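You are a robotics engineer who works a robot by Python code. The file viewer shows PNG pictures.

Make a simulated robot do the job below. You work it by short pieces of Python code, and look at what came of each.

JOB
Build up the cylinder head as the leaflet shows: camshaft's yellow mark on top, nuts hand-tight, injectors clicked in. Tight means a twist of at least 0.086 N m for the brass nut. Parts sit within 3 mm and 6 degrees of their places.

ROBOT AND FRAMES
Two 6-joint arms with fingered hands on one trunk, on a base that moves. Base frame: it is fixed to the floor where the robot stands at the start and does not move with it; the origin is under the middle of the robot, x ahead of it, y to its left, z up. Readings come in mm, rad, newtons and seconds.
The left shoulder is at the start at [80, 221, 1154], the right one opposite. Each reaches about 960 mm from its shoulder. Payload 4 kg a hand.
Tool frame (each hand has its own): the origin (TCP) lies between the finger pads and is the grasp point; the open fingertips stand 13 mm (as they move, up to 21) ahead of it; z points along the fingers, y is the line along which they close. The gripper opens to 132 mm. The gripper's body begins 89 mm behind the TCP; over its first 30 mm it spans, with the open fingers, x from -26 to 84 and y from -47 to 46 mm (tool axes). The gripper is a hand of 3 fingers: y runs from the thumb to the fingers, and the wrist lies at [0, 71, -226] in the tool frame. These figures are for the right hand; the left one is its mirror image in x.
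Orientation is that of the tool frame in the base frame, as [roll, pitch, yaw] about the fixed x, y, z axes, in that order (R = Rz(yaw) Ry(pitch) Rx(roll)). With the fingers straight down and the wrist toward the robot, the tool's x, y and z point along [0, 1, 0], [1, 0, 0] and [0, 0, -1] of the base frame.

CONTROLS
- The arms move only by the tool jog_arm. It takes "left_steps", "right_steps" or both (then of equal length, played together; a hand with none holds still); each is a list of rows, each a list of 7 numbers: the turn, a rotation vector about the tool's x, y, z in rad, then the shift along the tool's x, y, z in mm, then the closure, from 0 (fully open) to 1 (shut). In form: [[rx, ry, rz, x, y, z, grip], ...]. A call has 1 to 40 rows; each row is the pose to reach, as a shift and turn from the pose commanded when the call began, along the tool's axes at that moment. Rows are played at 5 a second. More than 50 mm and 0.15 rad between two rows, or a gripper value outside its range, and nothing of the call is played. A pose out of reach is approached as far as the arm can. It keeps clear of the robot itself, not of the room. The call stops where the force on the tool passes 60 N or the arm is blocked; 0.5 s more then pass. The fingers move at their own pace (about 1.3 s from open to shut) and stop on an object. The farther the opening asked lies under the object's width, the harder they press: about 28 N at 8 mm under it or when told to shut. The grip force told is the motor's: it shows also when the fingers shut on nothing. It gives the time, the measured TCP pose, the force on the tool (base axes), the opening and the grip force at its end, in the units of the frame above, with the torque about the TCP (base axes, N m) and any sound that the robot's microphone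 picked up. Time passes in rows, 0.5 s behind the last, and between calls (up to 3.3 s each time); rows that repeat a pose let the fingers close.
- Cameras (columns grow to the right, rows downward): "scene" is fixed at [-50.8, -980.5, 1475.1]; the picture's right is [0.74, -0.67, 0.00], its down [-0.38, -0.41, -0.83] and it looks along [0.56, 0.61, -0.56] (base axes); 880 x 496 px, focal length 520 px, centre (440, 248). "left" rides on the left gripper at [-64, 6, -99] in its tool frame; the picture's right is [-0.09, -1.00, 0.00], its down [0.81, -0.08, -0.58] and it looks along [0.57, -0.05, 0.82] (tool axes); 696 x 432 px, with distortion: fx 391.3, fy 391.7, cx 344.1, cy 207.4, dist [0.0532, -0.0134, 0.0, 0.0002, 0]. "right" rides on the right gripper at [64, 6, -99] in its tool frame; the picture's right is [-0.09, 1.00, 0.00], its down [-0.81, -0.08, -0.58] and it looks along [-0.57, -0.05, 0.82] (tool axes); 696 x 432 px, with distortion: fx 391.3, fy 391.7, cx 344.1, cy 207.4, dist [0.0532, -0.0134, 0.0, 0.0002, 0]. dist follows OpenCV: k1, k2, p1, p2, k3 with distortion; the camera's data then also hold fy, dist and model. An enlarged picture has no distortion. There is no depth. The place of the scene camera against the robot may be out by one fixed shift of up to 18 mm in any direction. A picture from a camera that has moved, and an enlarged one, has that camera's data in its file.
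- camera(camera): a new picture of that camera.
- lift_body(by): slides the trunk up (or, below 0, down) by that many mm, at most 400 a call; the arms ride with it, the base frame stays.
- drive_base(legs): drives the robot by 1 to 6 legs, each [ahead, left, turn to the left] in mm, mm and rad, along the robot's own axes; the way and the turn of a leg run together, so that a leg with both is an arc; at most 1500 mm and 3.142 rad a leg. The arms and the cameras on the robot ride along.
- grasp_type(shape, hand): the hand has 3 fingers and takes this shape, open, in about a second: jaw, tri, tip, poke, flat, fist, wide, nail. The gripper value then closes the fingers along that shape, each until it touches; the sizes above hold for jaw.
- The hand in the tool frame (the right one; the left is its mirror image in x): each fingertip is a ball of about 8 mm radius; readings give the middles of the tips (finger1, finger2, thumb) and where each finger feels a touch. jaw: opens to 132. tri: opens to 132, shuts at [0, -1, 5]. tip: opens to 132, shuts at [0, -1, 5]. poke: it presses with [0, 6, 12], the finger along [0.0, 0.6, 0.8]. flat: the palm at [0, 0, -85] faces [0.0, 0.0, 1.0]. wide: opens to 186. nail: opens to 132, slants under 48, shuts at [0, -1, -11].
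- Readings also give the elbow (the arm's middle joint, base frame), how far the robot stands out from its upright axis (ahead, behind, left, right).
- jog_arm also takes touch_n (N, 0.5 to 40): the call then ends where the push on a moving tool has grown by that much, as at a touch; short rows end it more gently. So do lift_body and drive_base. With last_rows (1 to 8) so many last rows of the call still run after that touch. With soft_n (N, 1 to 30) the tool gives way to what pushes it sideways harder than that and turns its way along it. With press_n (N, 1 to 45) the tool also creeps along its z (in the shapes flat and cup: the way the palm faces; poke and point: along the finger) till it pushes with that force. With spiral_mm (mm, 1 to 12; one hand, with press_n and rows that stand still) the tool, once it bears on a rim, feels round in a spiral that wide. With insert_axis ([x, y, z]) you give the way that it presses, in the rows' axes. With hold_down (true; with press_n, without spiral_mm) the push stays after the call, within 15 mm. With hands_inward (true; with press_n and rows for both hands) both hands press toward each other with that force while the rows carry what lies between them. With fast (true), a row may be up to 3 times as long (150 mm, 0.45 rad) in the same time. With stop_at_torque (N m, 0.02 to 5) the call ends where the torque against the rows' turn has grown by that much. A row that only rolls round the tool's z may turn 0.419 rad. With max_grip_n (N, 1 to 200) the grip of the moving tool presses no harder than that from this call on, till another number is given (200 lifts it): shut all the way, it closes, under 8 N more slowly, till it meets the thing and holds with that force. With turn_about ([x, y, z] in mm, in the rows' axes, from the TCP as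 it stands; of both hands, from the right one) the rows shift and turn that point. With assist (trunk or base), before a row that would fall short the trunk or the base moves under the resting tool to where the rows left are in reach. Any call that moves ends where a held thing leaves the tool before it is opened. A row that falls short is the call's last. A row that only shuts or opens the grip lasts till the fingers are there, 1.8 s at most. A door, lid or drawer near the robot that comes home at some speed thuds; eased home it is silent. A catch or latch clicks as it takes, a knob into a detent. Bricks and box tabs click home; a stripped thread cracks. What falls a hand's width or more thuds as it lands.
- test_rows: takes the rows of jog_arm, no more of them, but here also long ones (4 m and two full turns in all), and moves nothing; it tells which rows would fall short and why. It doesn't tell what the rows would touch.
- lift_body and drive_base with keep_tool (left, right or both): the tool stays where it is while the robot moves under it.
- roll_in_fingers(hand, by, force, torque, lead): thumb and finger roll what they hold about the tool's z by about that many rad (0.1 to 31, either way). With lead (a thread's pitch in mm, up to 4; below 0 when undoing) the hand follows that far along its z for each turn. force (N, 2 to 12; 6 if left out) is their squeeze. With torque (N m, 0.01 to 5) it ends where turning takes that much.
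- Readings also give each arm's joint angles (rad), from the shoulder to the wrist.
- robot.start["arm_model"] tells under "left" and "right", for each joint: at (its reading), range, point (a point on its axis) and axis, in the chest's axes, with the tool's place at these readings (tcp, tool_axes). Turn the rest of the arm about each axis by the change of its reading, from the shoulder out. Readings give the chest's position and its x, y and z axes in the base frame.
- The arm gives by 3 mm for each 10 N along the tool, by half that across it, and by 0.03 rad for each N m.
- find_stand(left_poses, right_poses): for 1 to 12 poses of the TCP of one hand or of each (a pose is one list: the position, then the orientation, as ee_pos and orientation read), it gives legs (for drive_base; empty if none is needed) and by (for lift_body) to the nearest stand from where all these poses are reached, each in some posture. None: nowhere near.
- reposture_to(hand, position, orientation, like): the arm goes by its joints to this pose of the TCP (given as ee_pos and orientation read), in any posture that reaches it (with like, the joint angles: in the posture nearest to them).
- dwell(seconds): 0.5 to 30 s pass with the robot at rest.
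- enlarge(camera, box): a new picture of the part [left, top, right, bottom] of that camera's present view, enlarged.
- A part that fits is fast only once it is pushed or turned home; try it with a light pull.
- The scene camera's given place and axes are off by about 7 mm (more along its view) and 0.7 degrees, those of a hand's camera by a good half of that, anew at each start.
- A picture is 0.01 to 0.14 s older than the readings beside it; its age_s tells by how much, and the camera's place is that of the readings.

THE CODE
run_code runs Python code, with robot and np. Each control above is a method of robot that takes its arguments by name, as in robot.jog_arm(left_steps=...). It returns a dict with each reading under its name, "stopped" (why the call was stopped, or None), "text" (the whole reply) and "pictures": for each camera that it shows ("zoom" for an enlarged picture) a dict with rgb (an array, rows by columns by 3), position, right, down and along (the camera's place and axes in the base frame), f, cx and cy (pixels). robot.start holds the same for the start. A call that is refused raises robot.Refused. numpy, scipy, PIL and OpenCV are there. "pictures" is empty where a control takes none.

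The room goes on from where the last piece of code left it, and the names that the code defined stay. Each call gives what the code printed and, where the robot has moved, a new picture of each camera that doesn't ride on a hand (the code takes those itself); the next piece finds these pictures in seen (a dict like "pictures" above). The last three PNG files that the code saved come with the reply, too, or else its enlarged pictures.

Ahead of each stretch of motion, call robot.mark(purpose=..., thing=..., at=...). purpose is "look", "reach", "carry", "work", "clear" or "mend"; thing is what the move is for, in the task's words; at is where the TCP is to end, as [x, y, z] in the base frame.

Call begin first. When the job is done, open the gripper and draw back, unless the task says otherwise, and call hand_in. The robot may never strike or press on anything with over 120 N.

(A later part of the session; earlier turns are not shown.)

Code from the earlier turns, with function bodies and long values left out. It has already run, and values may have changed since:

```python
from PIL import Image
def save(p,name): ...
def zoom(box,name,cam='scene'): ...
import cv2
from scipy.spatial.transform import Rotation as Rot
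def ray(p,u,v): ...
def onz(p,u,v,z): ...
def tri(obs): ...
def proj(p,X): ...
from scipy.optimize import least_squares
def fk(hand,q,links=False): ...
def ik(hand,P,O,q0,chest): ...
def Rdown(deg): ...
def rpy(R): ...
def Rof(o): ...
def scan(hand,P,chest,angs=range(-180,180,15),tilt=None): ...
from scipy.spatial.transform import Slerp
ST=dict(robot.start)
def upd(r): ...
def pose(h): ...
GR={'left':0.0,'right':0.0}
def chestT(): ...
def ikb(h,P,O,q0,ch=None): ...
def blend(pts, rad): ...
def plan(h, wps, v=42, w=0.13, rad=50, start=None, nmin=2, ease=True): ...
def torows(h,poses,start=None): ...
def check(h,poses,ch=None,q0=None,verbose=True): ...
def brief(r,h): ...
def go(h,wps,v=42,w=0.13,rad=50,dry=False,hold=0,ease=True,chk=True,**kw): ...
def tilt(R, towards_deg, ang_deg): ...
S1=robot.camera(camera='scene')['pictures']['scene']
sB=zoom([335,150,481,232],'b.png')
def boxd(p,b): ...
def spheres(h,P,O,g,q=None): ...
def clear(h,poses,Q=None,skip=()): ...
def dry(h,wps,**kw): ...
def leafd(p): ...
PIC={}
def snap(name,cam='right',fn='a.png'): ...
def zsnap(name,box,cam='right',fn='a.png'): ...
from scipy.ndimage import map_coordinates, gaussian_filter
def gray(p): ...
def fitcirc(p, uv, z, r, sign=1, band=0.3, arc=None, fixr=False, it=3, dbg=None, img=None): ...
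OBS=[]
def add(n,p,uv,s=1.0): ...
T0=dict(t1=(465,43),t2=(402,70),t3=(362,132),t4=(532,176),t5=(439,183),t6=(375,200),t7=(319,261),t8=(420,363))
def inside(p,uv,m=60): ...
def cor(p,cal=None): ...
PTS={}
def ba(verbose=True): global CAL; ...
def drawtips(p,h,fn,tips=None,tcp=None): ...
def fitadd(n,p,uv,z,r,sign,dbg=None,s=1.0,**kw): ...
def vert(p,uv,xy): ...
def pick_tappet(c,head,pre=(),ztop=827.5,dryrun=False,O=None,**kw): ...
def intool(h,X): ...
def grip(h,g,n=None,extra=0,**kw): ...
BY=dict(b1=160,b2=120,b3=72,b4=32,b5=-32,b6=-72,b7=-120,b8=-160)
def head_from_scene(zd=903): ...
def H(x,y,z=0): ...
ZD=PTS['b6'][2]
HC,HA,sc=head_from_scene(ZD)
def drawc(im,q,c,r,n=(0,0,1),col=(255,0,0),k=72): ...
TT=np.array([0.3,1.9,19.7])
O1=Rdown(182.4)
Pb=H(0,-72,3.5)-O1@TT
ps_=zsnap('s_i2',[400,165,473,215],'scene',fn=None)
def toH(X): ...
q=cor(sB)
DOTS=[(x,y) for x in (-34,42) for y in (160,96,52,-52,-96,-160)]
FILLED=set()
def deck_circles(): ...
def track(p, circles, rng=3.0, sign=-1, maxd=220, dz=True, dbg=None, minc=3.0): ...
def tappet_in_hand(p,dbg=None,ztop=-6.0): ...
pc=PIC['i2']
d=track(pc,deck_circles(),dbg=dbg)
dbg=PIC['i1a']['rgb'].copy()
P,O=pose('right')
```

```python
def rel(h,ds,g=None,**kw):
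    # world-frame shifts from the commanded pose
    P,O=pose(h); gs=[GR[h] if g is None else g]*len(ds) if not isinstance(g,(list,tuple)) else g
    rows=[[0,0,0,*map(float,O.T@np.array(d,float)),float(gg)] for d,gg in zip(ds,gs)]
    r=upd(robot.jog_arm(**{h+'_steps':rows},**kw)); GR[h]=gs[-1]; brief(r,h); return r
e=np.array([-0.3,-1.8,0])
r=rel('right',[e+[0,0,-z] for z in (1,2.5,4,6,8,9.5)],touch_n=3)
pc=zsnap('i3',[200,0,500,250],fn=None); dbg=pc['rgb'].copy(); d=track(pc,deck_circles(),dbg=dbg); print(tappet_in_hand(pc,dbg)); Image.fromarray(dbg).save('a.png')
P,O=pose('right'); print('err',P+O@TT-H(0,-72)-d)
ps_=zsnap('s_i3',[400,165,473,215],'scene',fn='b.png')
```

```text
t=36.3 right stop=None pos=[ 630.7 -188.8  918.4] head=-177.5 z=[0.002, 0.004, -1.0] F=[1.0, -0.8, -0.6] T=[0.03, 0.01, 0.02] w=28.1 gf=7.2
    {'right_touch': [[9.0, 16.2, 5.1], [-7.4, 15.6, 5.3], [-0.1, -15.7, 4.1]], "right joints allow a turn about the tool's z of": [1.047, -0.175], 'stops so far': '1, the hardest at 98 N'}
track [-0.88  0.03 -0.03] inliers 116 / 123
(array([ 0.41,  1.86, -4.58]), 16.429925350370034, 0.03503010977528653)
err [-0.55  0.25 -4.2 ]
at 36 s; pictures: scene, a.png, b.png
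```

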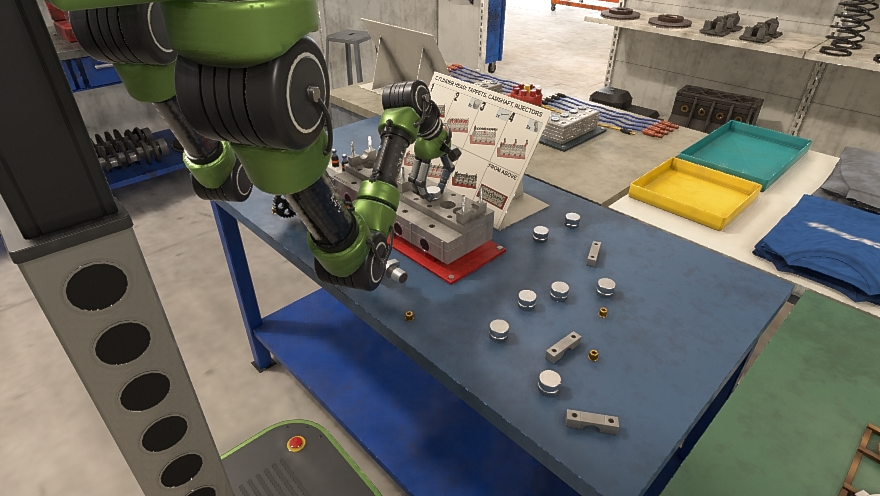

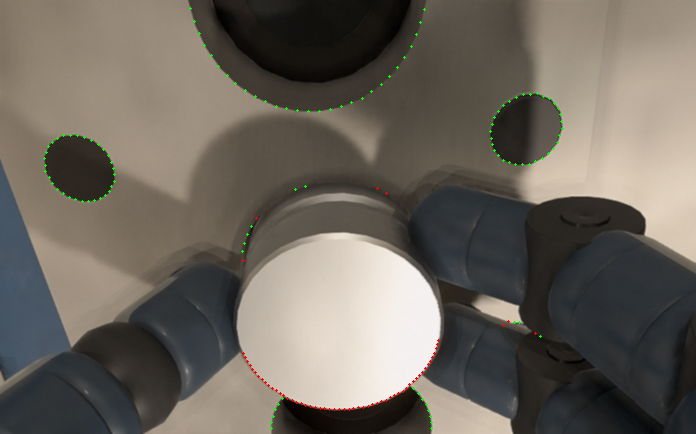

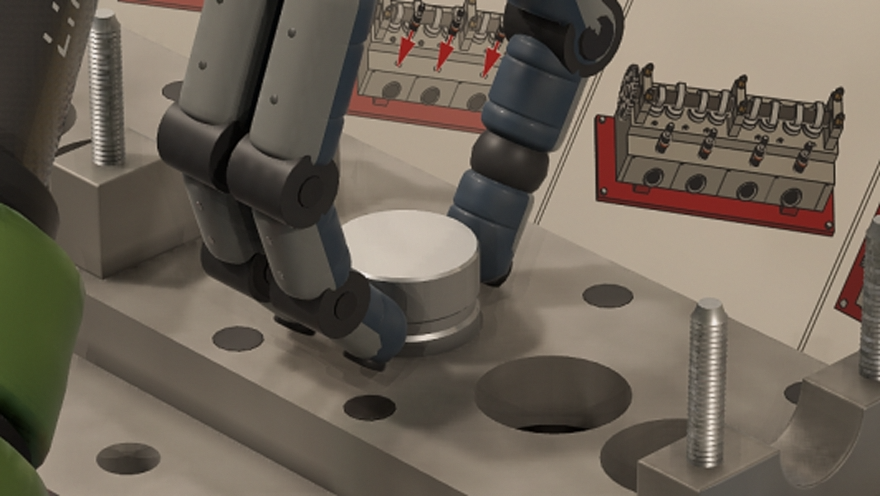

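```python
r=rel('right',[[0,0,-1.5],[0,0,-2],[0,0,-2]],g=[1,1,0.64])
pc=zsnap('i4',[200,0,500,250],fn='a.png')
ps_=zsnap('s_i4',[400,165,473,215],'scene',fn='b.png')
```

```text
t=38.2 right stop=None pos=[ 631.5 -189.9  916.1] head=-177.4 z=[-0.002, 0.003, -1.0] F=[-0.7, 0.6, 2.5] T=[-0.03, 0.1, -0.01] w=47.2 gf=0.0
    {'right_touch': [[13.4, 30.6, 13.8], [-10.3, 32.2, 14.5], None], "right joints allow a turn about the tool's z of": [1.047, -0.175], 'stops so far': '1, the hardest at 98 N'}
at 38 s; pictures: scene, a.png, b.png
```

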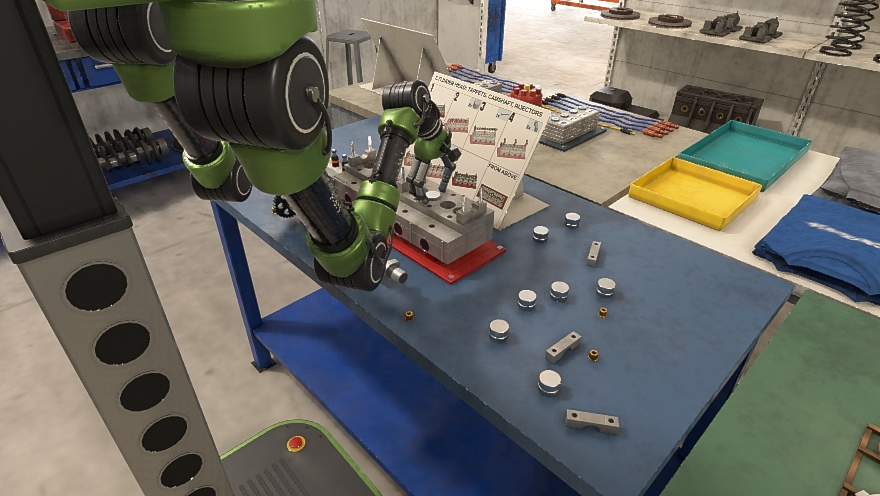

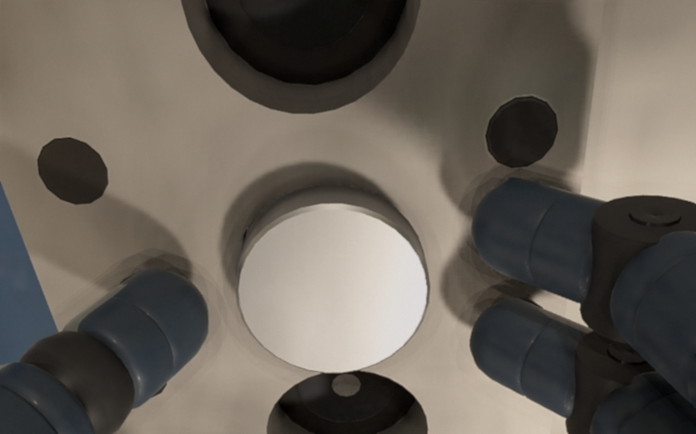

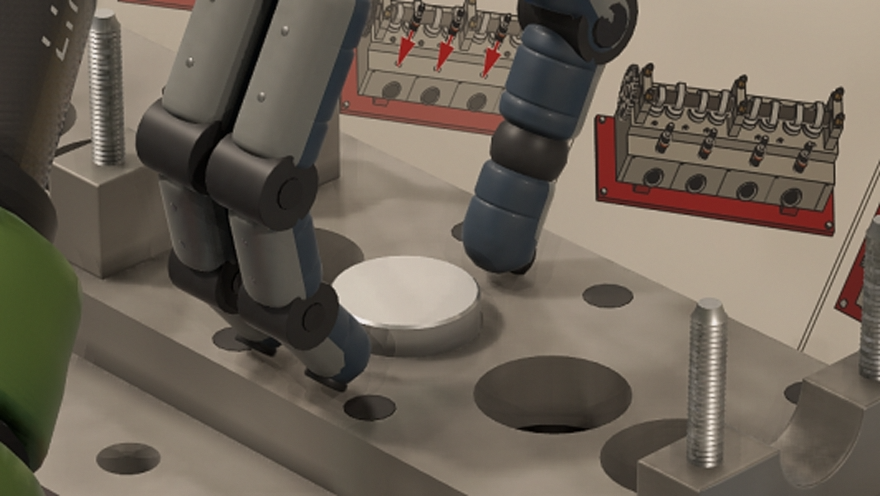

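```python
def tappet_height(n,p):
    q=cor(p); best=None
    c,rr,px,e=fitcirc(q,proj(q,H(0,BY[n],8)),ZD+8,16.8,1,band=0.2,arc=[(-30,130)])
    o,dv=ray(q,*px); xy=H(0,BY[n]); t=(xy[:2]-o[:2])@dv[:2]/(dv[:2]@dv[:2]); X=o+t*dv
    return round(X[2]-ZD,1),round(float(np.linalg.norm(X[:2]-xy[:2])),1),round(rr,1)
print(tappet_height('b6',ps_)); FILLED.add('b6')
TP={}
for n,p,u,v,s in OBS:
    if n in T0 and p['cam']=='scene': TP[n]=onz(cor(p),u,v,827.4)
print(TP)
def plane(h,P):
    c,A=chestT(); s=c+A@np.array([76.6,-222 if h=='right' else 219.6,0]); return np.degrees(np.arctan2(P[1]-s[1],P[0]-s[0]))
def to_tappet(n,relh=156,zc=992,run=True,O=None,zh=850):
    global CUR,CURO
    c=TP[n]; hd=plane('right',c)+relh; O1=Rdown(hd) if O is None else O; CUR=n; CURO=O1
    P,O0=pose('right'); Ph=np.array([c[0],c[1],zh])-1.7*O1[:,1]
    sl=Slerp([0,1],Rot.from_matrix([O0,O1]))
    # leave the head past the right bearing, then sink
    f=np.clip((-365-P[1])/(Ph[1]-P[1]),0.05,0.9); M=P+(Ph-P)*f
    wps=[((P[0],P[1],zc),O0,0.6),((M[0],M[1],zc),sl(min(f,0.8)).as_matrix(),0.55),(Ph+[0,0,35],O1,0.55),(Ph,O1,0.55)]
    ps,Q=dry('right',wps,rad=40)
    if not run: return
    robot.mark(purpose='reach',thing='tappet',at=[round(Ph[0]),round(Ph[1]),822])
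    go('right',wps,rad=40)
    return look_tappet()
def look_tappet():
    P,O=pose('right'); q0=cor(snap('tmp',fn=None)); uv=proj(q0,TP[CUR])
    p=zsnap('tmp',[uv[0]-130,max(0,uv[1]-85),uv[0]+130,max(0,uv[1]-85)+170],fn=None); q=cor(p); dbg=p['rgb'].copy()
    c,rr,px,e=fitcirc(q,proj(q,TP[CUR]),827.4,17,1,dbg=dbg); Image.fromarray(dbg).save('a.png'); print('seen',c,'expected',TP[CUR],rr,e,'in tool',intool('right',c)); TP[CUR+'s']=c
    return c
to_tappet('t6')
```

```text
(np.float64(7.7), 0.3, 16.8)
{'t1': array([ 914.41, -382.84,  827.4 ]), 't2': array([ 806.76, -371.84,  827.4 ]), 't3': array([ 675.24, -422.9 ,  827.4 ]), 't4': array([ 747.67, -588.42,  827.4 ]), 't5': array([ 667.47, -533.4 ,  827.4 ]), 't6': array([ 597.67, -507.86,  827.4 ]), 't7': array([ 492.24, -531.07,  827.4 ]), 't8': array([ 462.94, -669.93,  827.4 ])}
right rows 13 ikerr 0.0 qmin [-0.55  0.08  1.83 -0.35 -1.85 -2.81] qmax [ 0.07  0.46  2.15 -0.31 -1.47 -2.72] low elbow [ 226. -450.  935.]
{'table': (37, 'fing', 12), 'head': (18, 'fing', 0), 'ped2': (36, 'fing', 0), 'ped3': (13, 'thumb', 4), 'cam': (40, 'elbow', 3)}
t=41.3 right stop=None pos=[ 596.7 -509.1  849.9] head=147.9 z=[0.004, 0.001, -1.0] F=[0.8, 0.3, 0.0] T=[0.0, -0.01, 0.03] w=58.7 gf=0.0
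    {"right joints allow a turn about the tool's z of": [1.047, -0.175], 'stops so far': '1, the hardest at 98 N'}
seen [ 597.92 -507.29  827.4 ] expected [ 597.67 -507.86  827.4 ] 17.33527831902374 0.12866993135873805 in tool [-2.11 -0.02 22.51]
at 41 s; pictures: scene, a.png
```

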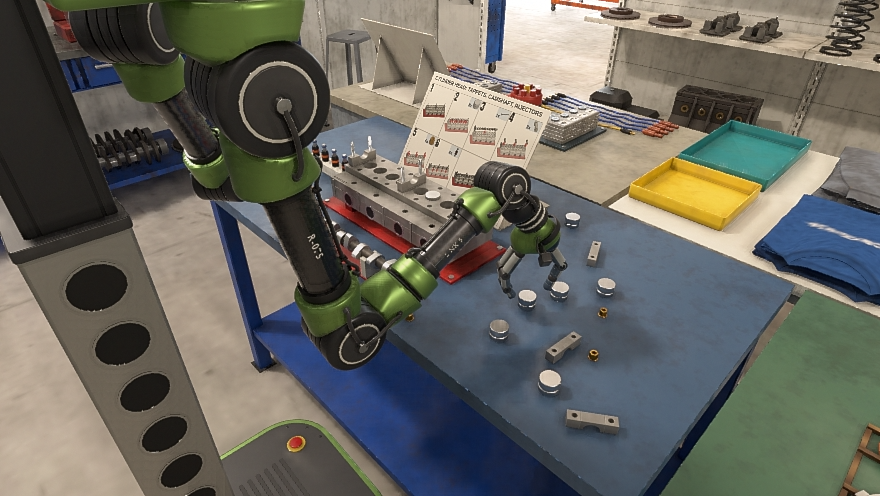

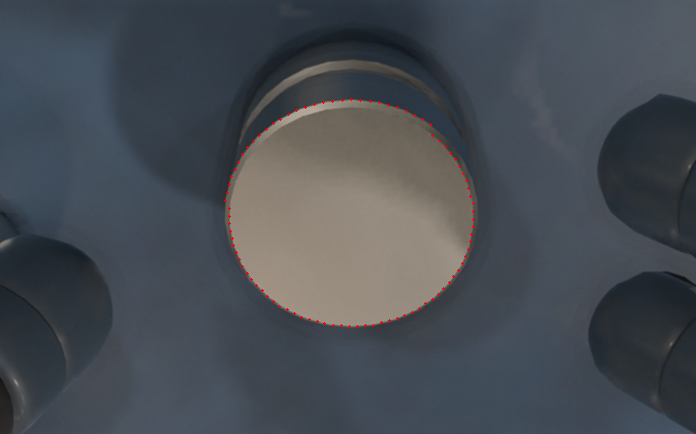

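```python
def take_tappet():
    c=TP[CUR+'s']; P,O=pose('right'); P1=c-CURO@np.array([0.6,1.8,-5.6])
    ps=plan('right',[(P+(P1-P)*[1,1,0.35],CURO,0.58),(P1,CURO,0.62)],v=11,rad=8); ps+=[(P1,CURO,0.62),(P1,CURO,1.0)]
    r=upd(robot.jog_arm(right_steps=torows('right',ps),max_grip_n=7)); GR['right']=1.0; brief(r,'right')
    t=r.get('right_touch'); ok=t is not None and all(x is not None for x in t) and 25<r['right_grip_width']<34
    print('held',ok); return ok
BHEAD=dict(b1=192,b2=182.4,b3=182.4,b4=172.5,b5=192,b6=182.4,b7=178,b8=172.5)
def carry_tappet(n,zc=1003,hov=5.0,run=True,Ob=None):
    global CURB,CURO
    CURB=n; P,O0=pose('right'); O1=Rdown(BHEAD[n]) if Ob is None else Ob; CURO=O1
    away={'b1':-1,'b5':-1,'b4':1,'b8':1}.get(n,0)
    Pb=H(0,BY[n]+away*0.5,hov)-O1@TT; sl=Slerp([0,1],Rot.from_matrix([O0,O1]))
    f=np.clip((-365-P[1])/(Pb[1]-P[1]),0.1,0.9); M=P+(Pb-P)*f
    wps=[(P+[0,0,70],O0,None),((M[0],M[1],zc),sl(min(f,0.7)).as_matrix(),None),((Pb[0],Pb[1]+away*3,zc),O1,None),(Pb+[0,away*3,25],O1,None),(Pb,O1,None)]
    ps,Q=dry('right',wps,rad=35)
    if not run: return
    robot.mark(purpose='carry',thing='tappet into bore '+n[1],at=(Pb-[0,0,hov+5]).round().tolist())
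    go('right',wps,rad=35); return look_bore()
def look_bore(fn='a.png'):
    global ERR
    pc=zsnap('tmp',[170,0,530,260],fn=None); dbg=pc['rgb'].copy(); d=track(pc,deck_circles(),dbg=dbg); t,rr,e=tappet_in_hand(pc,dbg)
    P,O=pose('right'); bot=P+O@(t+[0,0,25.5])
    q=cor(pc); drawc(dbg,q,bot,17.4,col=(255,255,0)); drawc(dbg,q,H(0,BY[CURB])+d,17.8,col=(0,0,255))
    Image.fromarray(dbg).save(fn)
    ERR=bot-H(0,BY[CURB])-d; print('in hand',t,'bottom rel. bore',ERR,'tcp above deck',round(P[2]-ZD-d[2],1)); globals()['HZ']=P[2]-ZD-d[2]
    return ERR
if take_tappet(): carry_tappet('b5')
```

```text
t=44.0 right stop=None pos=[ 600.4 -508.2  821.4] head=147.9 z=[0.004, 0.001, -1.0] F=[0.3, 0.8, -0.3] T=[-0.02, -0.01, 0.02] w=28.7 gf=7.0
    {'left_mean force': [0.22, -0.03, -0.15], 'right_mean force': [0.01, 0.14, 0.04], 'right_touch': [[8.9, 16.2, 5.1], [-7.9, 16.7, 5.2], [1.7, -16.9, 4.5]], "right joints allow a turn about the tool's z of": [1.222, -0.175], 'stops so far': '1, the hardest at 98 N'}
held True
right rows 15 ikerr 0.0 qmin [-0.6   0.07  1.77 -0.33 -1.87 -2.88] qmax [ 0.07  0.53  2.17 -0.24 -1.44 -2.71] low elbow [ 222. -450.  933.]
{'table': (26, 'fing', 0), 'head': (12, 'fing', 14), 'ped2': (-2, 'fing', 14), 'ped3': (23, 'fing', 7), 'cam': (39, 'elbow', 9)}
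t=47.5 right stop=None pos=[ 630.9 -146.2  923.7] head=-168.0 z=[-0.007, -0.0, -1.0] F=[0.0, 1.2, -1.3] T=[0.0, 0.01, 0.02] w=28.7 gf=7.1
    {'right_touch': [[9.6, 15.1, 5.4], [-8.1, 15.5, 4.5], [0.9, -16.7, 3.8]], "right joints allow a turn about the tool's z of": [1.047, -0.175], 'stops so far': '1, the hardest at 98 N'}
track [-0.59 -0.69 -0.04] inliers 86 / 88
in hand [ 0.79  1.32 -6.19] bottom rel. bore [1.66 2.86 1.51] tcp above deck 20.8
at 48 s; pictures: scene, a.png
```

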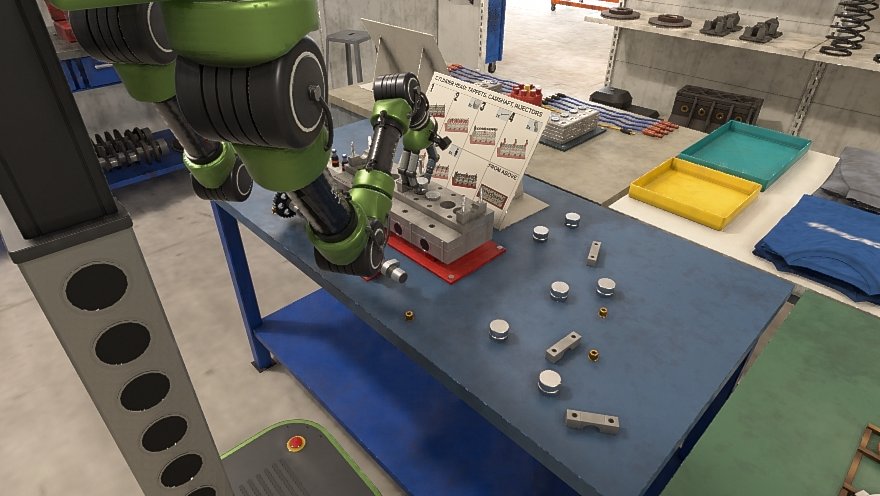

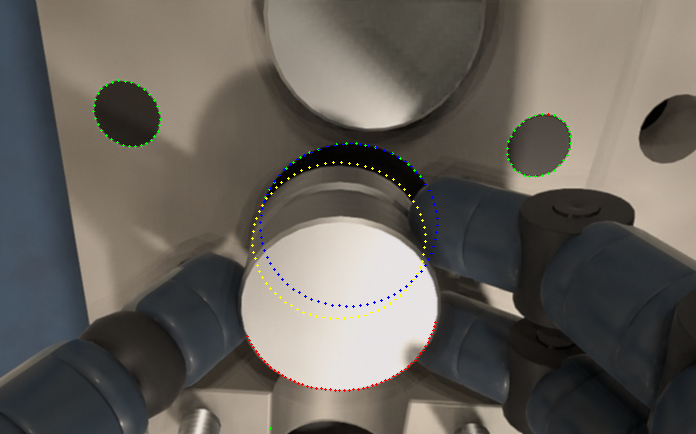

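```python
CMD={h:pose(h) for h in ('left','right')}; HIST={'left':[],'right':[]}
def est(h,reset=False):
    Pm,Om=pose(h); P,O=CMD[h]
    if reset:
        for e in HIST[h]: e[4]=0
        P=Pm.copy()
    HIST[h].append([P.copy(),O.copy(),Pm,Om,1.0]); HIST[h]=HIST[h][-10:]
    A=[];b=[]
    for k,(pd,od,pm,om,wp) in enumerate(HIST[h][::-1]):
        w=0.88**k; d=pd-P; S=np.array([[0,d[2],-d[1]],[-d[2],0,d[0]],[d[1],-d[0],0]])
        A.append(np.c_[np.eye(3),S]*w*wp/1.2); b.append((pm-pd)*w*wp/1.2)
        A.append(np.c_[np.zeros((3,3)),np.eye(3)]*w/0.004); b.append(Rot.from_matrix(om@od.T).as_rotvec()*w/0.004)
    x=np.linalg.lstsq(np.vstack(A),np.concatenate(b),rcond=None)[0]; Rw=Rot.from_rotvec(x[3:]).as_matrix()
    for e in HIST[h]: e[0]=P+x[:3]+Rw@(e[0]-P); e[1]=Rw@e[1]
    CMD[h]=(P+x[:3],Rw@O)
def hardreset(h): HIST[h]=[]; CMD[h]=pose(h); est(h)
def run(h,ps,**kw):
    rows=torows(h,ps,start=CMD[h]); r=upd(robot.jog_arm(**{h+'_steps':rows},**kw)); GR[h]=ps[-1][2]
    odd=r.get('stopped') is not None or any(k in kw for k in ('press_n','soft_n'))
    turned=Rot.from_matrix(ps[-1][1]@CMD[h][1].T).magnitude()>0.02
    if odd and (turned or 'soft_n' in kw or 'measured one' in str(r.get('stopped'))): hardreset(h)
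    else:
        CMD[h]=(np.array(ps[-1][0],float),ps[-1][1]); est(h,reset=odd)
    brief(r,h); return r
_plan=plan
def plan(h,wps,v=42,w=0.13,rad=50,start=None,nmin=2,ease=True): return _plan(h,wps,v,w,rad,CMD[h] if start is None else start,nmin,ease)
def go(h,wps,v=42,w=0.13,rad=50,hold=0,ease=True,**kw):
    ps=plan(h,wps,v,w,rad,ease=ease); ps=ps+[ps[-1]]*hold
    e,Q=check(h,ps,verbose=False)
    if e>8: check(h,ps); raise RuntimeError('ik')
    return run(h,ps,**kw)
def rel(h,ds,g=None,**kw):
    P,O=CMD[h]; gs=[GR[h] if g is None else g]*len(ds) if not isinstance(g,(list,tuple)) else g
    return run(h,[(P+np.array(d,float),O,gg) for d,gg in zip(ds,gs)],**kw)
def grip(h,g,n=None,extra=0,**kw):
    if n: kw['max_grip_n']=n
    r=rel(h,[[0,0,0]]*(1+extra),g,**kw); print(ST[h+'_fingertips']); return r
def brief(r,h):
    P,O=pose(h); y=O[:,1]
    print(f"t={r.get('clock')} {h} pos={P} head={np.degrees(np.arctan2(y[1],y[0]))%360:.1f} z={O[:,2].round(3).tolist()} F={r.get(h+'_mean force',r.get(h+'_ft_force'))} T={r.get(h+'_ft_torque')} w={r.get(h+'_grip_width')} gf={r.get(h+'_grip_force')}",('STOP: '+r['stopped']) if r.get('stopped') else '')
    extra={k:v for k,v in r.items() if k not in robot.start and k!='pictures' and 'mean force' not in k and 'stops so far' not in k and not k.startswith('stopped') and 'joints allow' not in k}
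    if extra: print('   ',extra)
for h in CMD: est(h)
Pm,Om=pose('right'); CMD['right']=(Pm,Slerp([0,1],Rot.from_matrix([Om,Rdown(192)]))(0.5).as_matrix()); HIST['right']=[[Pm.copy(),CMD['right'][1].copy(),Pm,Om,1.0],[Pm.copy(),CMD['right'][1].copy(),Pm,Rdown(192),0]]
def insert_tappet():
    e=-ERR*[1,1,0]; tot=HZ-15.2; free=max(ERR[2]-1.5,0)
    zs=[free*0.5,free]+list(np.linspace(free,tot,max(2,int(np.ceil((tot-free)/2)))+1)[1:])
    r=rel('right',[e+[0,0,-z] for z in zs],touch_n=3)
    return look_bore()
insert_tappet()
```

```text
t=49.6 right pos=[ 629.  -148.7  921.2] head=192.0 z=[-0.005, -0.002, -1.0] F=[0.2, 1.4, 1.2] T=[0.03, -0.01, 0.02] w=28.8 gf=6.6 STOP: stopped in row 5 (right hand): the force on the tool changed by as much as was asked; the commanded pose now lies on the row's line, as far along as the tool got
    {'right_touch': [[9.1, 16.1, 4.3], [-8.8, 16.3, 5.3], [1.8, -16.5, 4.2]]}
track [ 0.25  0.53 -0.48] inliers 61 / 68
in hand [ 1.62  0.62 -6.96] bottom rel. bore [-0.2  -1.55  0.22] tcp above deck 18.8
at 50 s; pictures: scene, a.png
```

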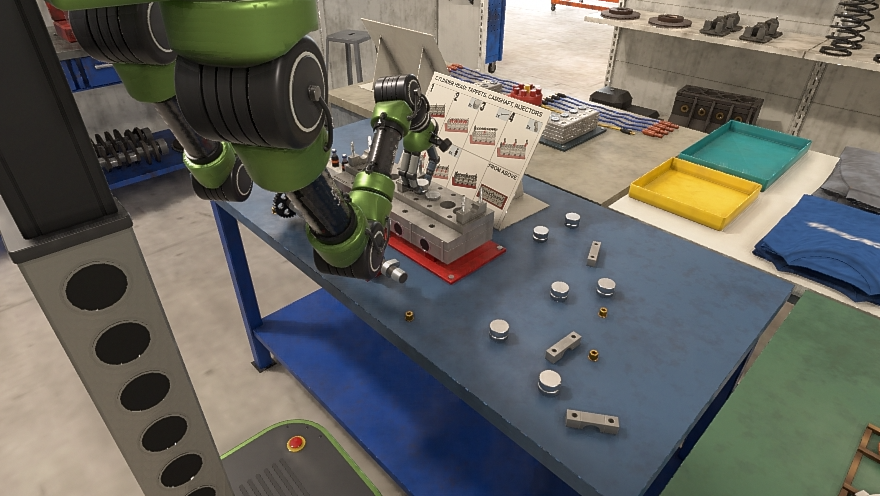

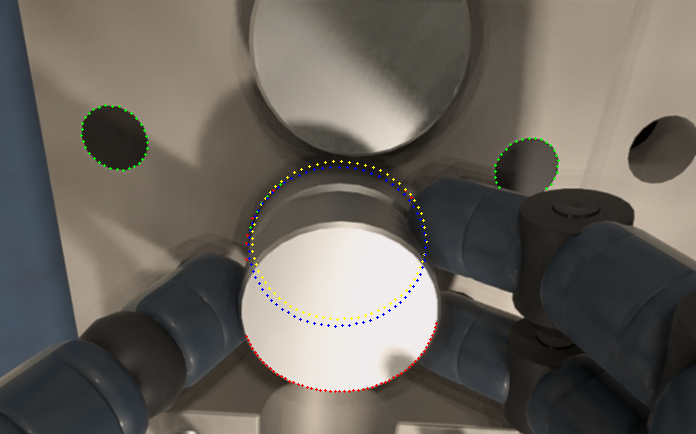

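```python
e=np.array([0.2,1.2,0])
r=rel('right',[e*0.6+[0,0,0.6],e+[0,0,0.3],e+[0,0,-1],e+[0,0,-2.3],e+[0,0,-3.6]],touch_n=3)
look_bore(); ps_=zsnap('s_i',[390,160,463,210],'scene',fn='b.png')
```

```text
t=51.5 right pos=[ 628.  -147.9  917.6] head=192.0 z=[-0.005, -0.002, -1.0] F=[2.3, 1.5, -0.6] T=[0.0, -0.06, 0.0] w=28.8 gf=6.6 STOP: stopped in row 5 (right hand): the force on the tool changed by as much as was asked; the commanded pose now lies on the row's line, as far along as the tool got
    {'right_touch': [[8.6, 16.5, 4.7], [-7.5, 15.9, 4.8], [1.2, -16.4, 4.6]]}
track [-1.42 -0.61  0.38] inliers 52 / 62
in hand [ 2.66  1.87 -7.34] bottom rel. bore [-0.53 -0.9  -3.85] tcp above deck 14.3
at 51 s; pictures: scene, a.png, b.png
```

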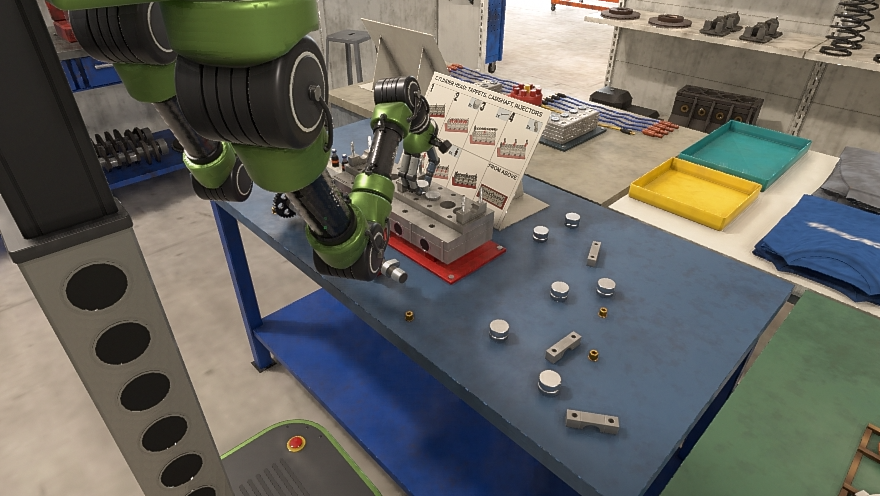

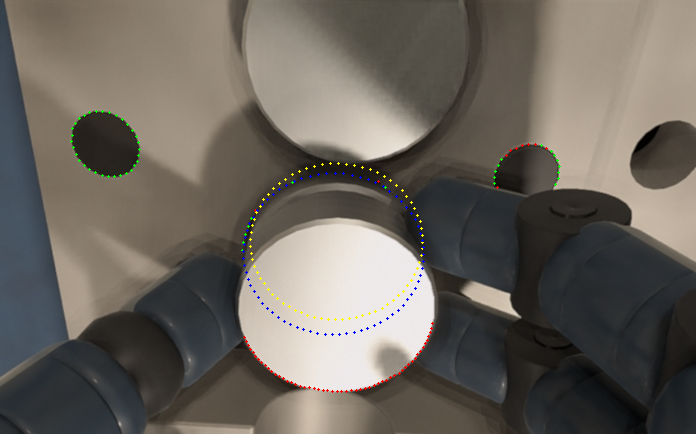

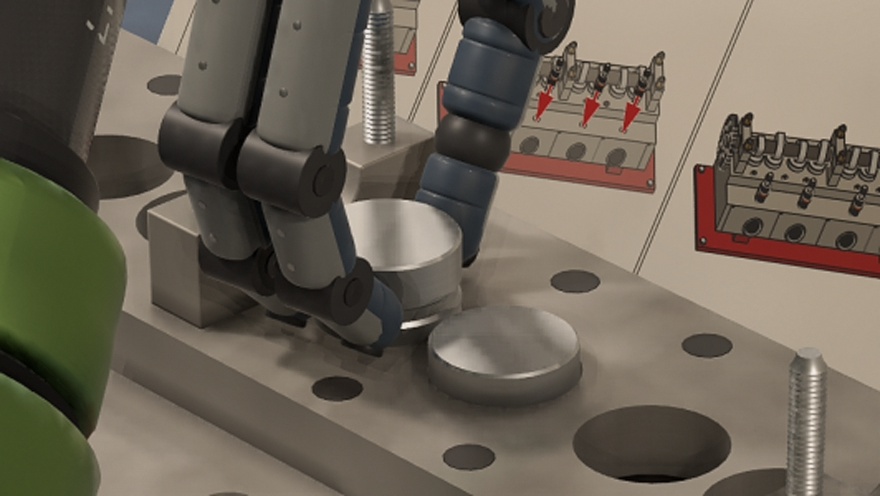

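```python
r=rel('right',[[0.8,0.4,0],[0.8,0.4,0]],g=[1,0.66])
ps_=zsnap('s_i',[390,160,463,210],'scene',fn='b.png'); print(tappet_height('b5',ps_))
```

```text
t=52.8 right pos=[ 628.5 -147.5  917.9] head=192.0 z=[-0.007, -0.002, -1.0] F=[-0.8, -0.1, -0.1] T=[0.0, -0.02, -0.01] w=44.0 gf=0.0 
(np.float64(9.5), 0.3, 13.7)
at 53 s; pictures: scene, b.png
```

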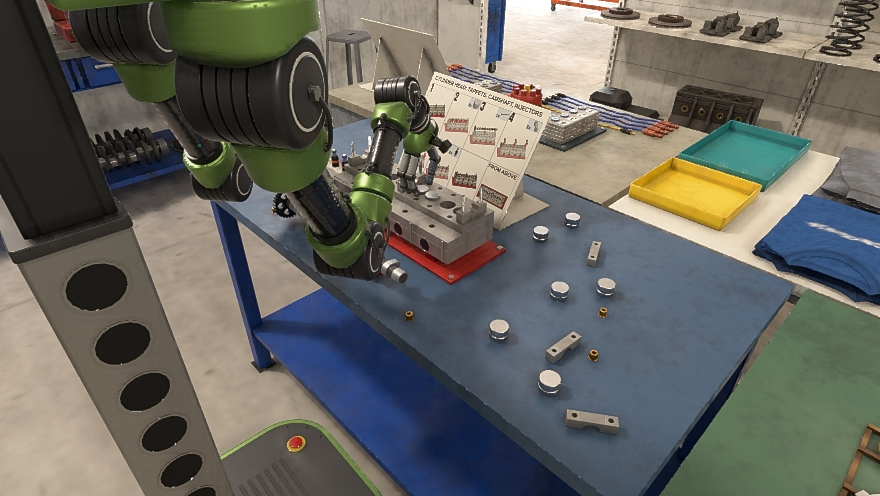

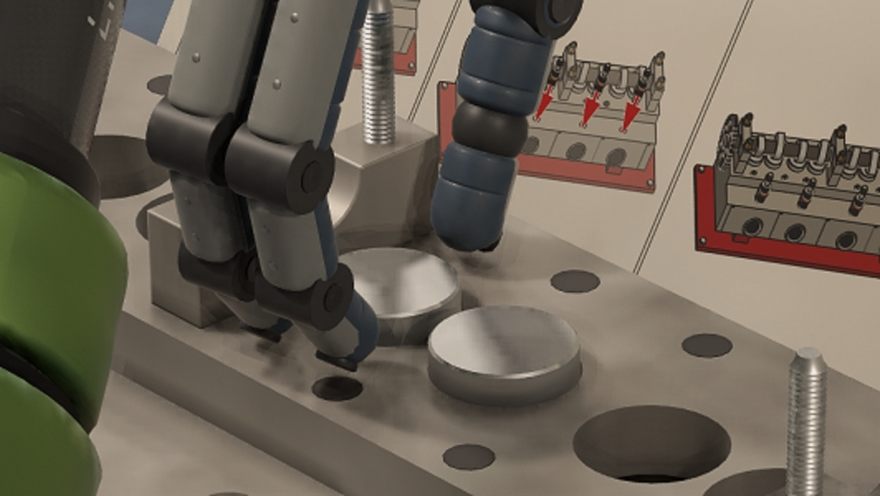

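```python
FILLED.add('b5')
def take_tappet():
    c=TP[CUR+'s']; P,O=pose('right'); Pc,Oc=CMD['right']; D=c-O@np.array([0.6,1.8,-5.2])-P; P1=Pc+D
    ps=plan('right',[(Pc+D*[1,1,0.35],Oc,0.58),(P1,Oc,0.62)],v=11,rad=8); ps+=[(P1,Oc,0.62),(P1,Oc,1.0)]
    r=run('right',ps,max_grip_n=7)
    t=r.get('right_touch'); ok=t is not None and all(x is not None for x in t) and 25<r['right_grip_width']<34
    print('held',ok); return ok
c=to_tappet('t7',relh=152)
if np.linalg.norm(c-TP['t7'])<4 and take_tappet(): carry_tappet('b8',hov=7)
```

```text
right rows 15 ikerr 0.0 qmin [-0.61 -0.17  1.78 -0.42 -1.94 -2.85] qmax [ 0.14  0.5   2.39 -0.25 -1.52 -2.64] low elbow [ 158. -446.  927.]
{'table': (37, 'fing', 14), 'head': (20, 'fing', 0), 'ped2': (0, 'thumb', 0), 'ped3': (14, 'thumb', 5), 'cam': (38, 'elbow', 3)}
t=57.1 right pos=[ 493.9 -535.7  852.2] head=137.8 z=[0.005, -0.002, -1.0] F=[0.1, -0.1, -0.4] T=[0.01, -0.06, -0.02] w=58.8 gf=0.1 
seen [ 492.48 -531.57  827.4 ] expected [ 492.24 -531.07  827.4 ] 17.04225811572163 0.1155493778008676 in tool [-2.06  3.94 24.79]
t=60.1 right pos=[ 495.9 -532.3  820.3] head=137.8 z=[0.003, -0.0, -1.0] F=[-0.03, 0.07, 0.08] T=[-0.03, -0.05, -0.01] w=29.7 gf=6.9 
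    {'right_touch': [[7.9, 18.4, 4.8], [-8.0, 15.6, 5.2], [0.2, -16.2, 2.8]]}
held True
right rows 13 ikerr 0.0 qmin [-0.41 -0.18  1.94 -0.42 -1.92 -2.8 ] qmax [ 0.14  0.43  2.37 -0.34 -1.48 -2.62] low elbow [ 150. -445.  928.]
{'table': (25, 'fing', 0), 'head': (14, 'fing', 12), 'ped3': (4, 'fing', 12), 'cam': (41, 'elbow', 9)}
t=63.4 right pos=[ 638.6 -277.5  929.1] head=172.3 z=[0.001, -0.001, -1.0] F=[-1.0, -0.6, 0.1] T=[0.0, 0.01, 0.03] w=29.5 gf=6.8 
    {'right_touch': [[7.6, 18.1, 5.3], [-7.8, 15.9, 5.2], [0.6, -16.3, 3.0]]}
track [ 1.15  0.42 -0.1 ] inliers 48 / 52
in hand [ 0.95  0.52 -5.42] bottom rel. bore [ 2.76 -1.51  6.2 ] tcp above deck 26.3
at 63 s; pictures: scene, a.png
```

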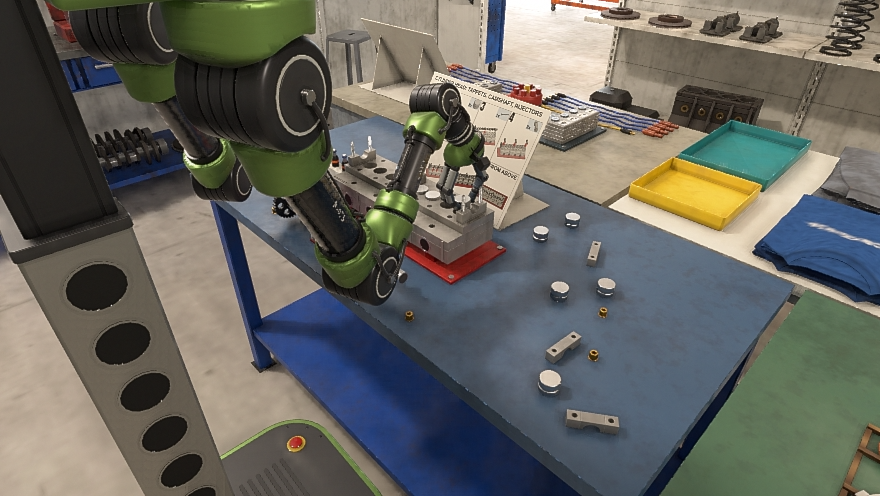

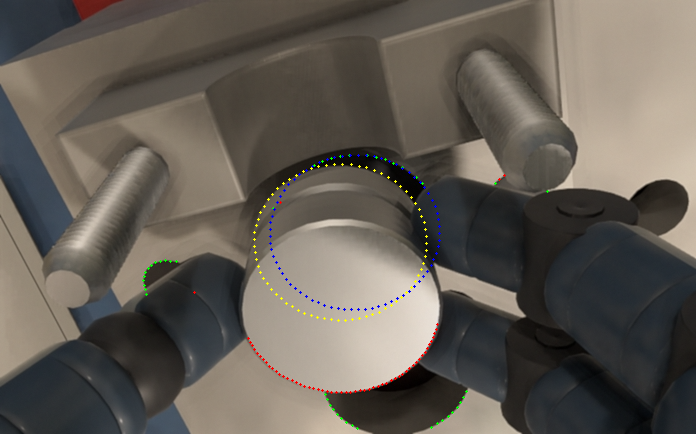

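```python
_track=track
def track(p,circles,rng=3.0,sign=-1,maxd=220,dz=True,dbg=None,minc=3.0,quiet=False):
    pics=p if isinstance(p,list) else [p]; dbgs=dbg if isinstance(dbg,list) else [dbg]+[None]*(len(pics)-1)
    qs=[cor(x) for x in pics]; gs=[gray(x) for x in pics]; d=np.zeros(3); cam=np.array(qs[0]['position'])
    for it,rg in enumerate((rng,1.5,0.8)):
        S=[]
        for k,(q,g) in enumerate(zip(qs,gs)):
            Hh,W=g.shape
            for c,r in circles:
                if np.linalg.norm(c-cam)>maxd and q['cam']!='scene': continue
                if (c-cam)@q['along']<30: continue
                for t in np.linspace(0,2*np.pi,int(18+2.5*r),endpoint=False):
                    e=np.array([np.cos(t),np.sin(t),0]); X=c+d+e*r; a0=proj(q,X-e*rg); a1=proj(q,X+e*rg)
                    if min(*a0,*a1)<2 or max(a0[0],a1[0])>W-3 or max(a0[1],a1[1])>Hh-3: continue
                    L=np.linalg.norm(a1-a0); px=a0+(a1-a0)*np.linspace(0,1,41)[:,None]
                    v=map_coordinates(g,[px[:,1],px[:,0]],order=3,prefilter=False); dv=-np.gradient(v)*40/L; dv=dv*sign if sign else np.abs(dv)
                    j=dv.argmax()
                    if j<2 or j>38 or dv[j]<minc: continue
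                    S.append((c,r,px[j],k))
        if len(S)<10: print('track: too few'); return None
        rays=np.array([ray(qs[s[3]],*s[2])[1] for s in S]); Cc=np.array([s[0] for s in S]); rr=np.array([s[1] for s in S])
        def f(x):
            t=(Cc[:,2]+x[2]-cam[2])/rays[:,2]; E=cam[:2]+rays[:,:2]*t[:,None]
            return np.r_[np.linalg.norm(E-Cc[:,:2]-x[:2],axis=1)-rr, x[2]*(0.3 if dz else 100)]
        if it==0:
            best=min(((np.minimum(np.abs(f(np.array([a,b,0]))),0.5).sum(),a,b) for a in np.arange(-rg,rg+.01,.25) for b in np.arange(-rg,rg+.01,.25)))
            d=np.array([best[1],best[2],0.])
        s=least_squares(f,d,loss='cauchy',f_scale=0.12); d=s.x
    inl=np.abs(s.fun[:-1])<0.25
    for k,sx in zip(inl,S):
        if dbgs[sx[3]] is not None: cv2.circle(dbgs[sx[3]],tuple(np.round(sx[2]).astype(int).tolist()),1,(0,255,0) if k else (255,0,0),-1)
    if not quiet: print('track',d,'inliers',int(inl.sum()),'/',len(S))
    return d
def look_bore(fn='a.png'):
    global ERR,HZ
    pc=zsnap('tmp',[170,0,530,245],fn=None); p2=zsnap('tmp2',[190,235,540,432],fn=None); dbg=pc['rgb'].copy(); d2=p2['rgb'].copy()
    d=track([pc,p2],deck_circles(),dbg=[dbg,d2],maxd=200); t,rr,e=tappet_in_hand(pc,dbg)
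    P,O=pose('right'); bot=P+O@(t+[0,0,25.5])
    q=cor(pc); drawc(dbg,q,bot,17.4,col=(255,255,0)); drawc(dbg,q,H(0,BY[CURB])+d,17.8,col=(0,0,255))
    Image.fromarray(np.vstack([dbg,d2])).save(fn)
    ERR=bot-H(0,BY[CURB])-d; HZ=P[2]-ZD-d[2]; print('in hand',t,'bottom rel. bore',ERR,'tcp above deck',round(HZ,1))
    return ERR
def seat_tappet():
    look_bore()
    if np.linalg.norm(ERR[:2])>1.2 and ERR[2]>3:
        e=-ERR*[1,1,0]; dz=ERR[2]-2
        rel('right',[e*0.7+[0,0,-dz*0.5],e+[0,0,-dz]]); look_bore()
    for k in range(3):
        e=-ERR*[1,1,0]*0.85; tot=HZ-15.0; free=max(ERR[2]-1.2,0) if k==0 else -0.5
        zs=[free]+list(np.linspace(free,tot,max(2,int(np.ceil((tot-free)/2)))+1)[1:])
        r=rel('right',[e+[0,0,-z] for z in zs],touch_n=3); look_bore()
        if ERR[2]<-2.8: return True
        if np.linalg.norm(ERR[:2])>3: break
    return False
def release_tappet():
    rel('right',[[0,0,0]],g=0.66); FILLED.add(CURB)
    uv=proj(cor(S1),H(0,BY[CURB],8)); p=zsnap('s_i',[uv[0]-40,uv[1]-28,uv[0]+40,uv[1]+22],'scene',fn='b.png')
    pc=zsnap('tmp',[170,0,530,245],fn=None); P,O=pose('right'); q=cor(pc); hd=np.degrees(np.arctan2(-O[1,0],-O[0,0]))
    c,rr,px,e=fitcirc(q,proj(q,H(0,BY[CURB],8)),ZD+8,16.7,1,arc=[(hd-80,hd+80)],band=0.2)
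    o,dv=ray(q,*px); xy=H(0,BY[CURB]); t=(xy[:2]-o[:2])@dv[:2]/(dv[:2]@dv[:2]); print('top above deck',round((o+t*dv)[2]-ZD,1),round(rr,1),round(e,2))
if seat_tappet(): release_tappet()
```

```text
track [1.2  0.34 0.06] inliers 98 / 102
in hand [ 0.92  0.5  -5.38] bottom rel. bore [ 2.74 -1.4   5.99] tcp above deck 26.1
t=64.1 right pos=[ 635.4 -274.6  924.2] head=172.3 z=[0.001, -0.002, -1.0] F=[-0.3, -0.2, -1.4] T=[-0.02, -0.02, -0.01] w=29.5 gf=7.1 
    {'right_touch': [[7.7, 16.1, 6.1], [-8.3, 16.0, 4.5], [1.2, -16.4, 3.2]]}
track [-1.14  0.51  0.88] inliers 132 / 133
in hand [ 0.28  2.81 -7.73] bottom rel. bore [-0.33  2.26  2.62] tcp above deck 20.4
t=65.1 right pos=[ 635.5 -276.7  920. ] head=172.2 z=[0.003, -0.002, -1.0] F=[-0.1, -1.0, 0.9] T=[0.03, -0.02, 0.0] w=29.5 gf=6.2 
    {'right_touch': [[8.3, 17.0, 5.6], [-7.8, 15.8, 5.1], [1.1, -16.1, 4.5]]}
track [-1.76  0.23  0.27] inliers 115 / 125
in hand [-0.1   3.34 -6.19] bottom rel. bore [-0.05  0.89 -2.52] tcp above deck 16.8
t=66.1 right pos=[ 634.4 -275.6  918.4] head=172.2 z=[0.001, -0.002, -1.0] F=[0.2, -1.5, -0.2] T=[0.01, -0.02, 0.04] w=29.5 gf=7.0 
    {'right_touch': [[8.4, 17.4, 6.2], [-8.1, 16.0, 4.0], [0.0, -16.2, 4.2]]}
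track [-0.31  0.25  0.87] inliers 115 / 121
in hand [ 1.47  1.37 -6.85] bottom rel. bore [-0.9   0.15 -4.05] tcp above deck 14.6
t=67.2 right pos=[ 634.2 -275.2  918.7] head=172.2 z=[0.001, -0.002, -1.0] F=[0.24, -0.69, -0.37] T=[0.01, 0.0, 0.0] w=44.3 gf=0.1 
top above deck 8.8 16.9 0.03
at 67 s; pictures: scene, a.png, b.png
```

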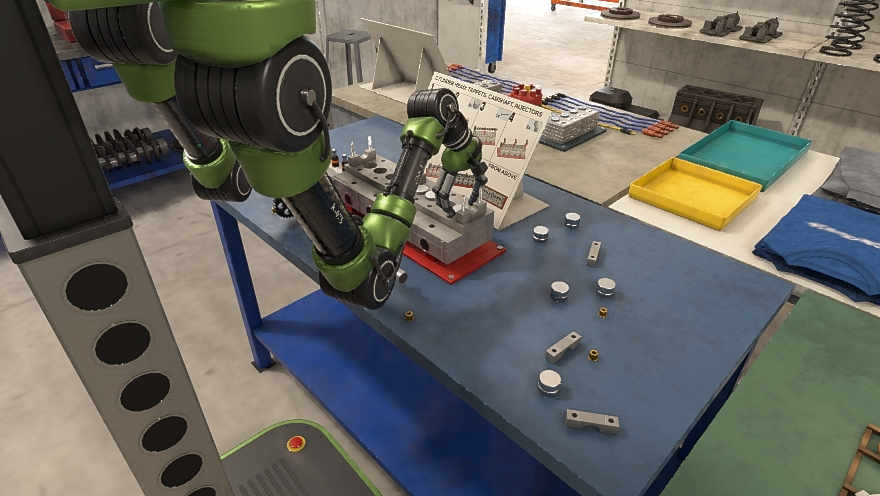

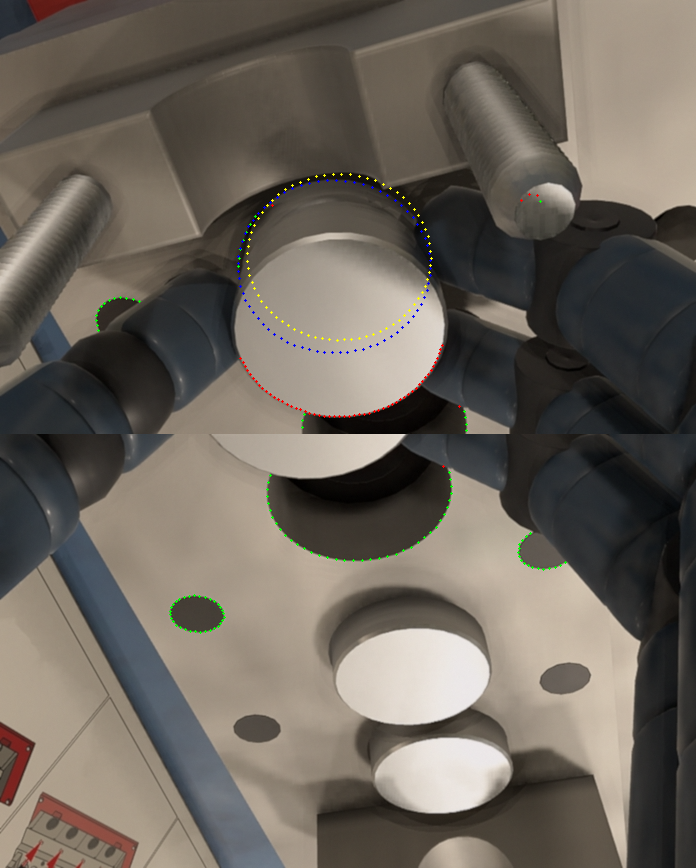

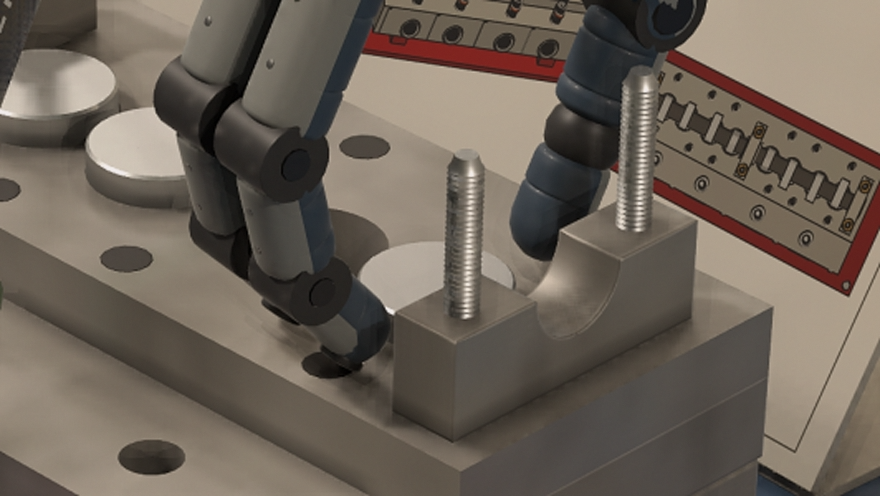

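```python
for k,p in PIC.items():
    if p['cam']=='right' and k in('h1','g1','h2','g2','g3','i1','i2','i3','i4','tmp'):
        P,O=p['tcp']; Rc=np.array([p['right'],p['down'],p['along']]).T
        print(k,O.T@(p['position']-P),(O.T@Rc).round(4)[:,[0,2]].T.tolist())
```

```text
h1 [  64.89    4.71 -100.55] [[-0.0917, 0.9957, 0.0009], [-0.5714, -0.0534, 0.8188]]
g1 [  64.49    5.19 -100.51] [[-0.0906, 0.9959, -0.0017], [-0.5734, -0.0508, 0.8176]]
h2 [  64.47    6.56 -100.3 ] [[-0.091, 0.9959, 0.001], [-0.5725, -0.0532, 0.8181]]
g2 [  63.37    6.85 -101.2 ] [[-0.092, 0.9958, 0.0014], [-0.5737, -0.0542, 0.8173]]
g3 [  63.32    6.76 -101.2 ] [[-0.092, 0.9958, 0.0011], [-0.5737, -0.054, 0.8173]]
i1 [ 63.95   5.7  -99.89] [[-0.0919, 0.9958, 0.0003], [-0.5736, -0.0532, 0.8173]]
i2 [  64.59    5.82 -100.57] [[-0.0932, 0.9957, -0.0014], [-0.5733, -0.0525, 0.8176]]
i3 [ 64.4    5.78 -99.47] [[-0.0923, 0.9957, -0.0019], [-0.5724, -0.0514, 0.8183]]
i4 [  64.15    7.05 -101.48] [[-0.0929, 0.9957, 0.0004], [-0.573, -0.0538, 0.8178]]
tmp [  64.56    5.45 -101.08] [[-0.0922, 0.9957, 0.0021], [-0.5721, -0.0547, 0.8183]]
at 67 s; pictures: none, as the robot has not moved
```

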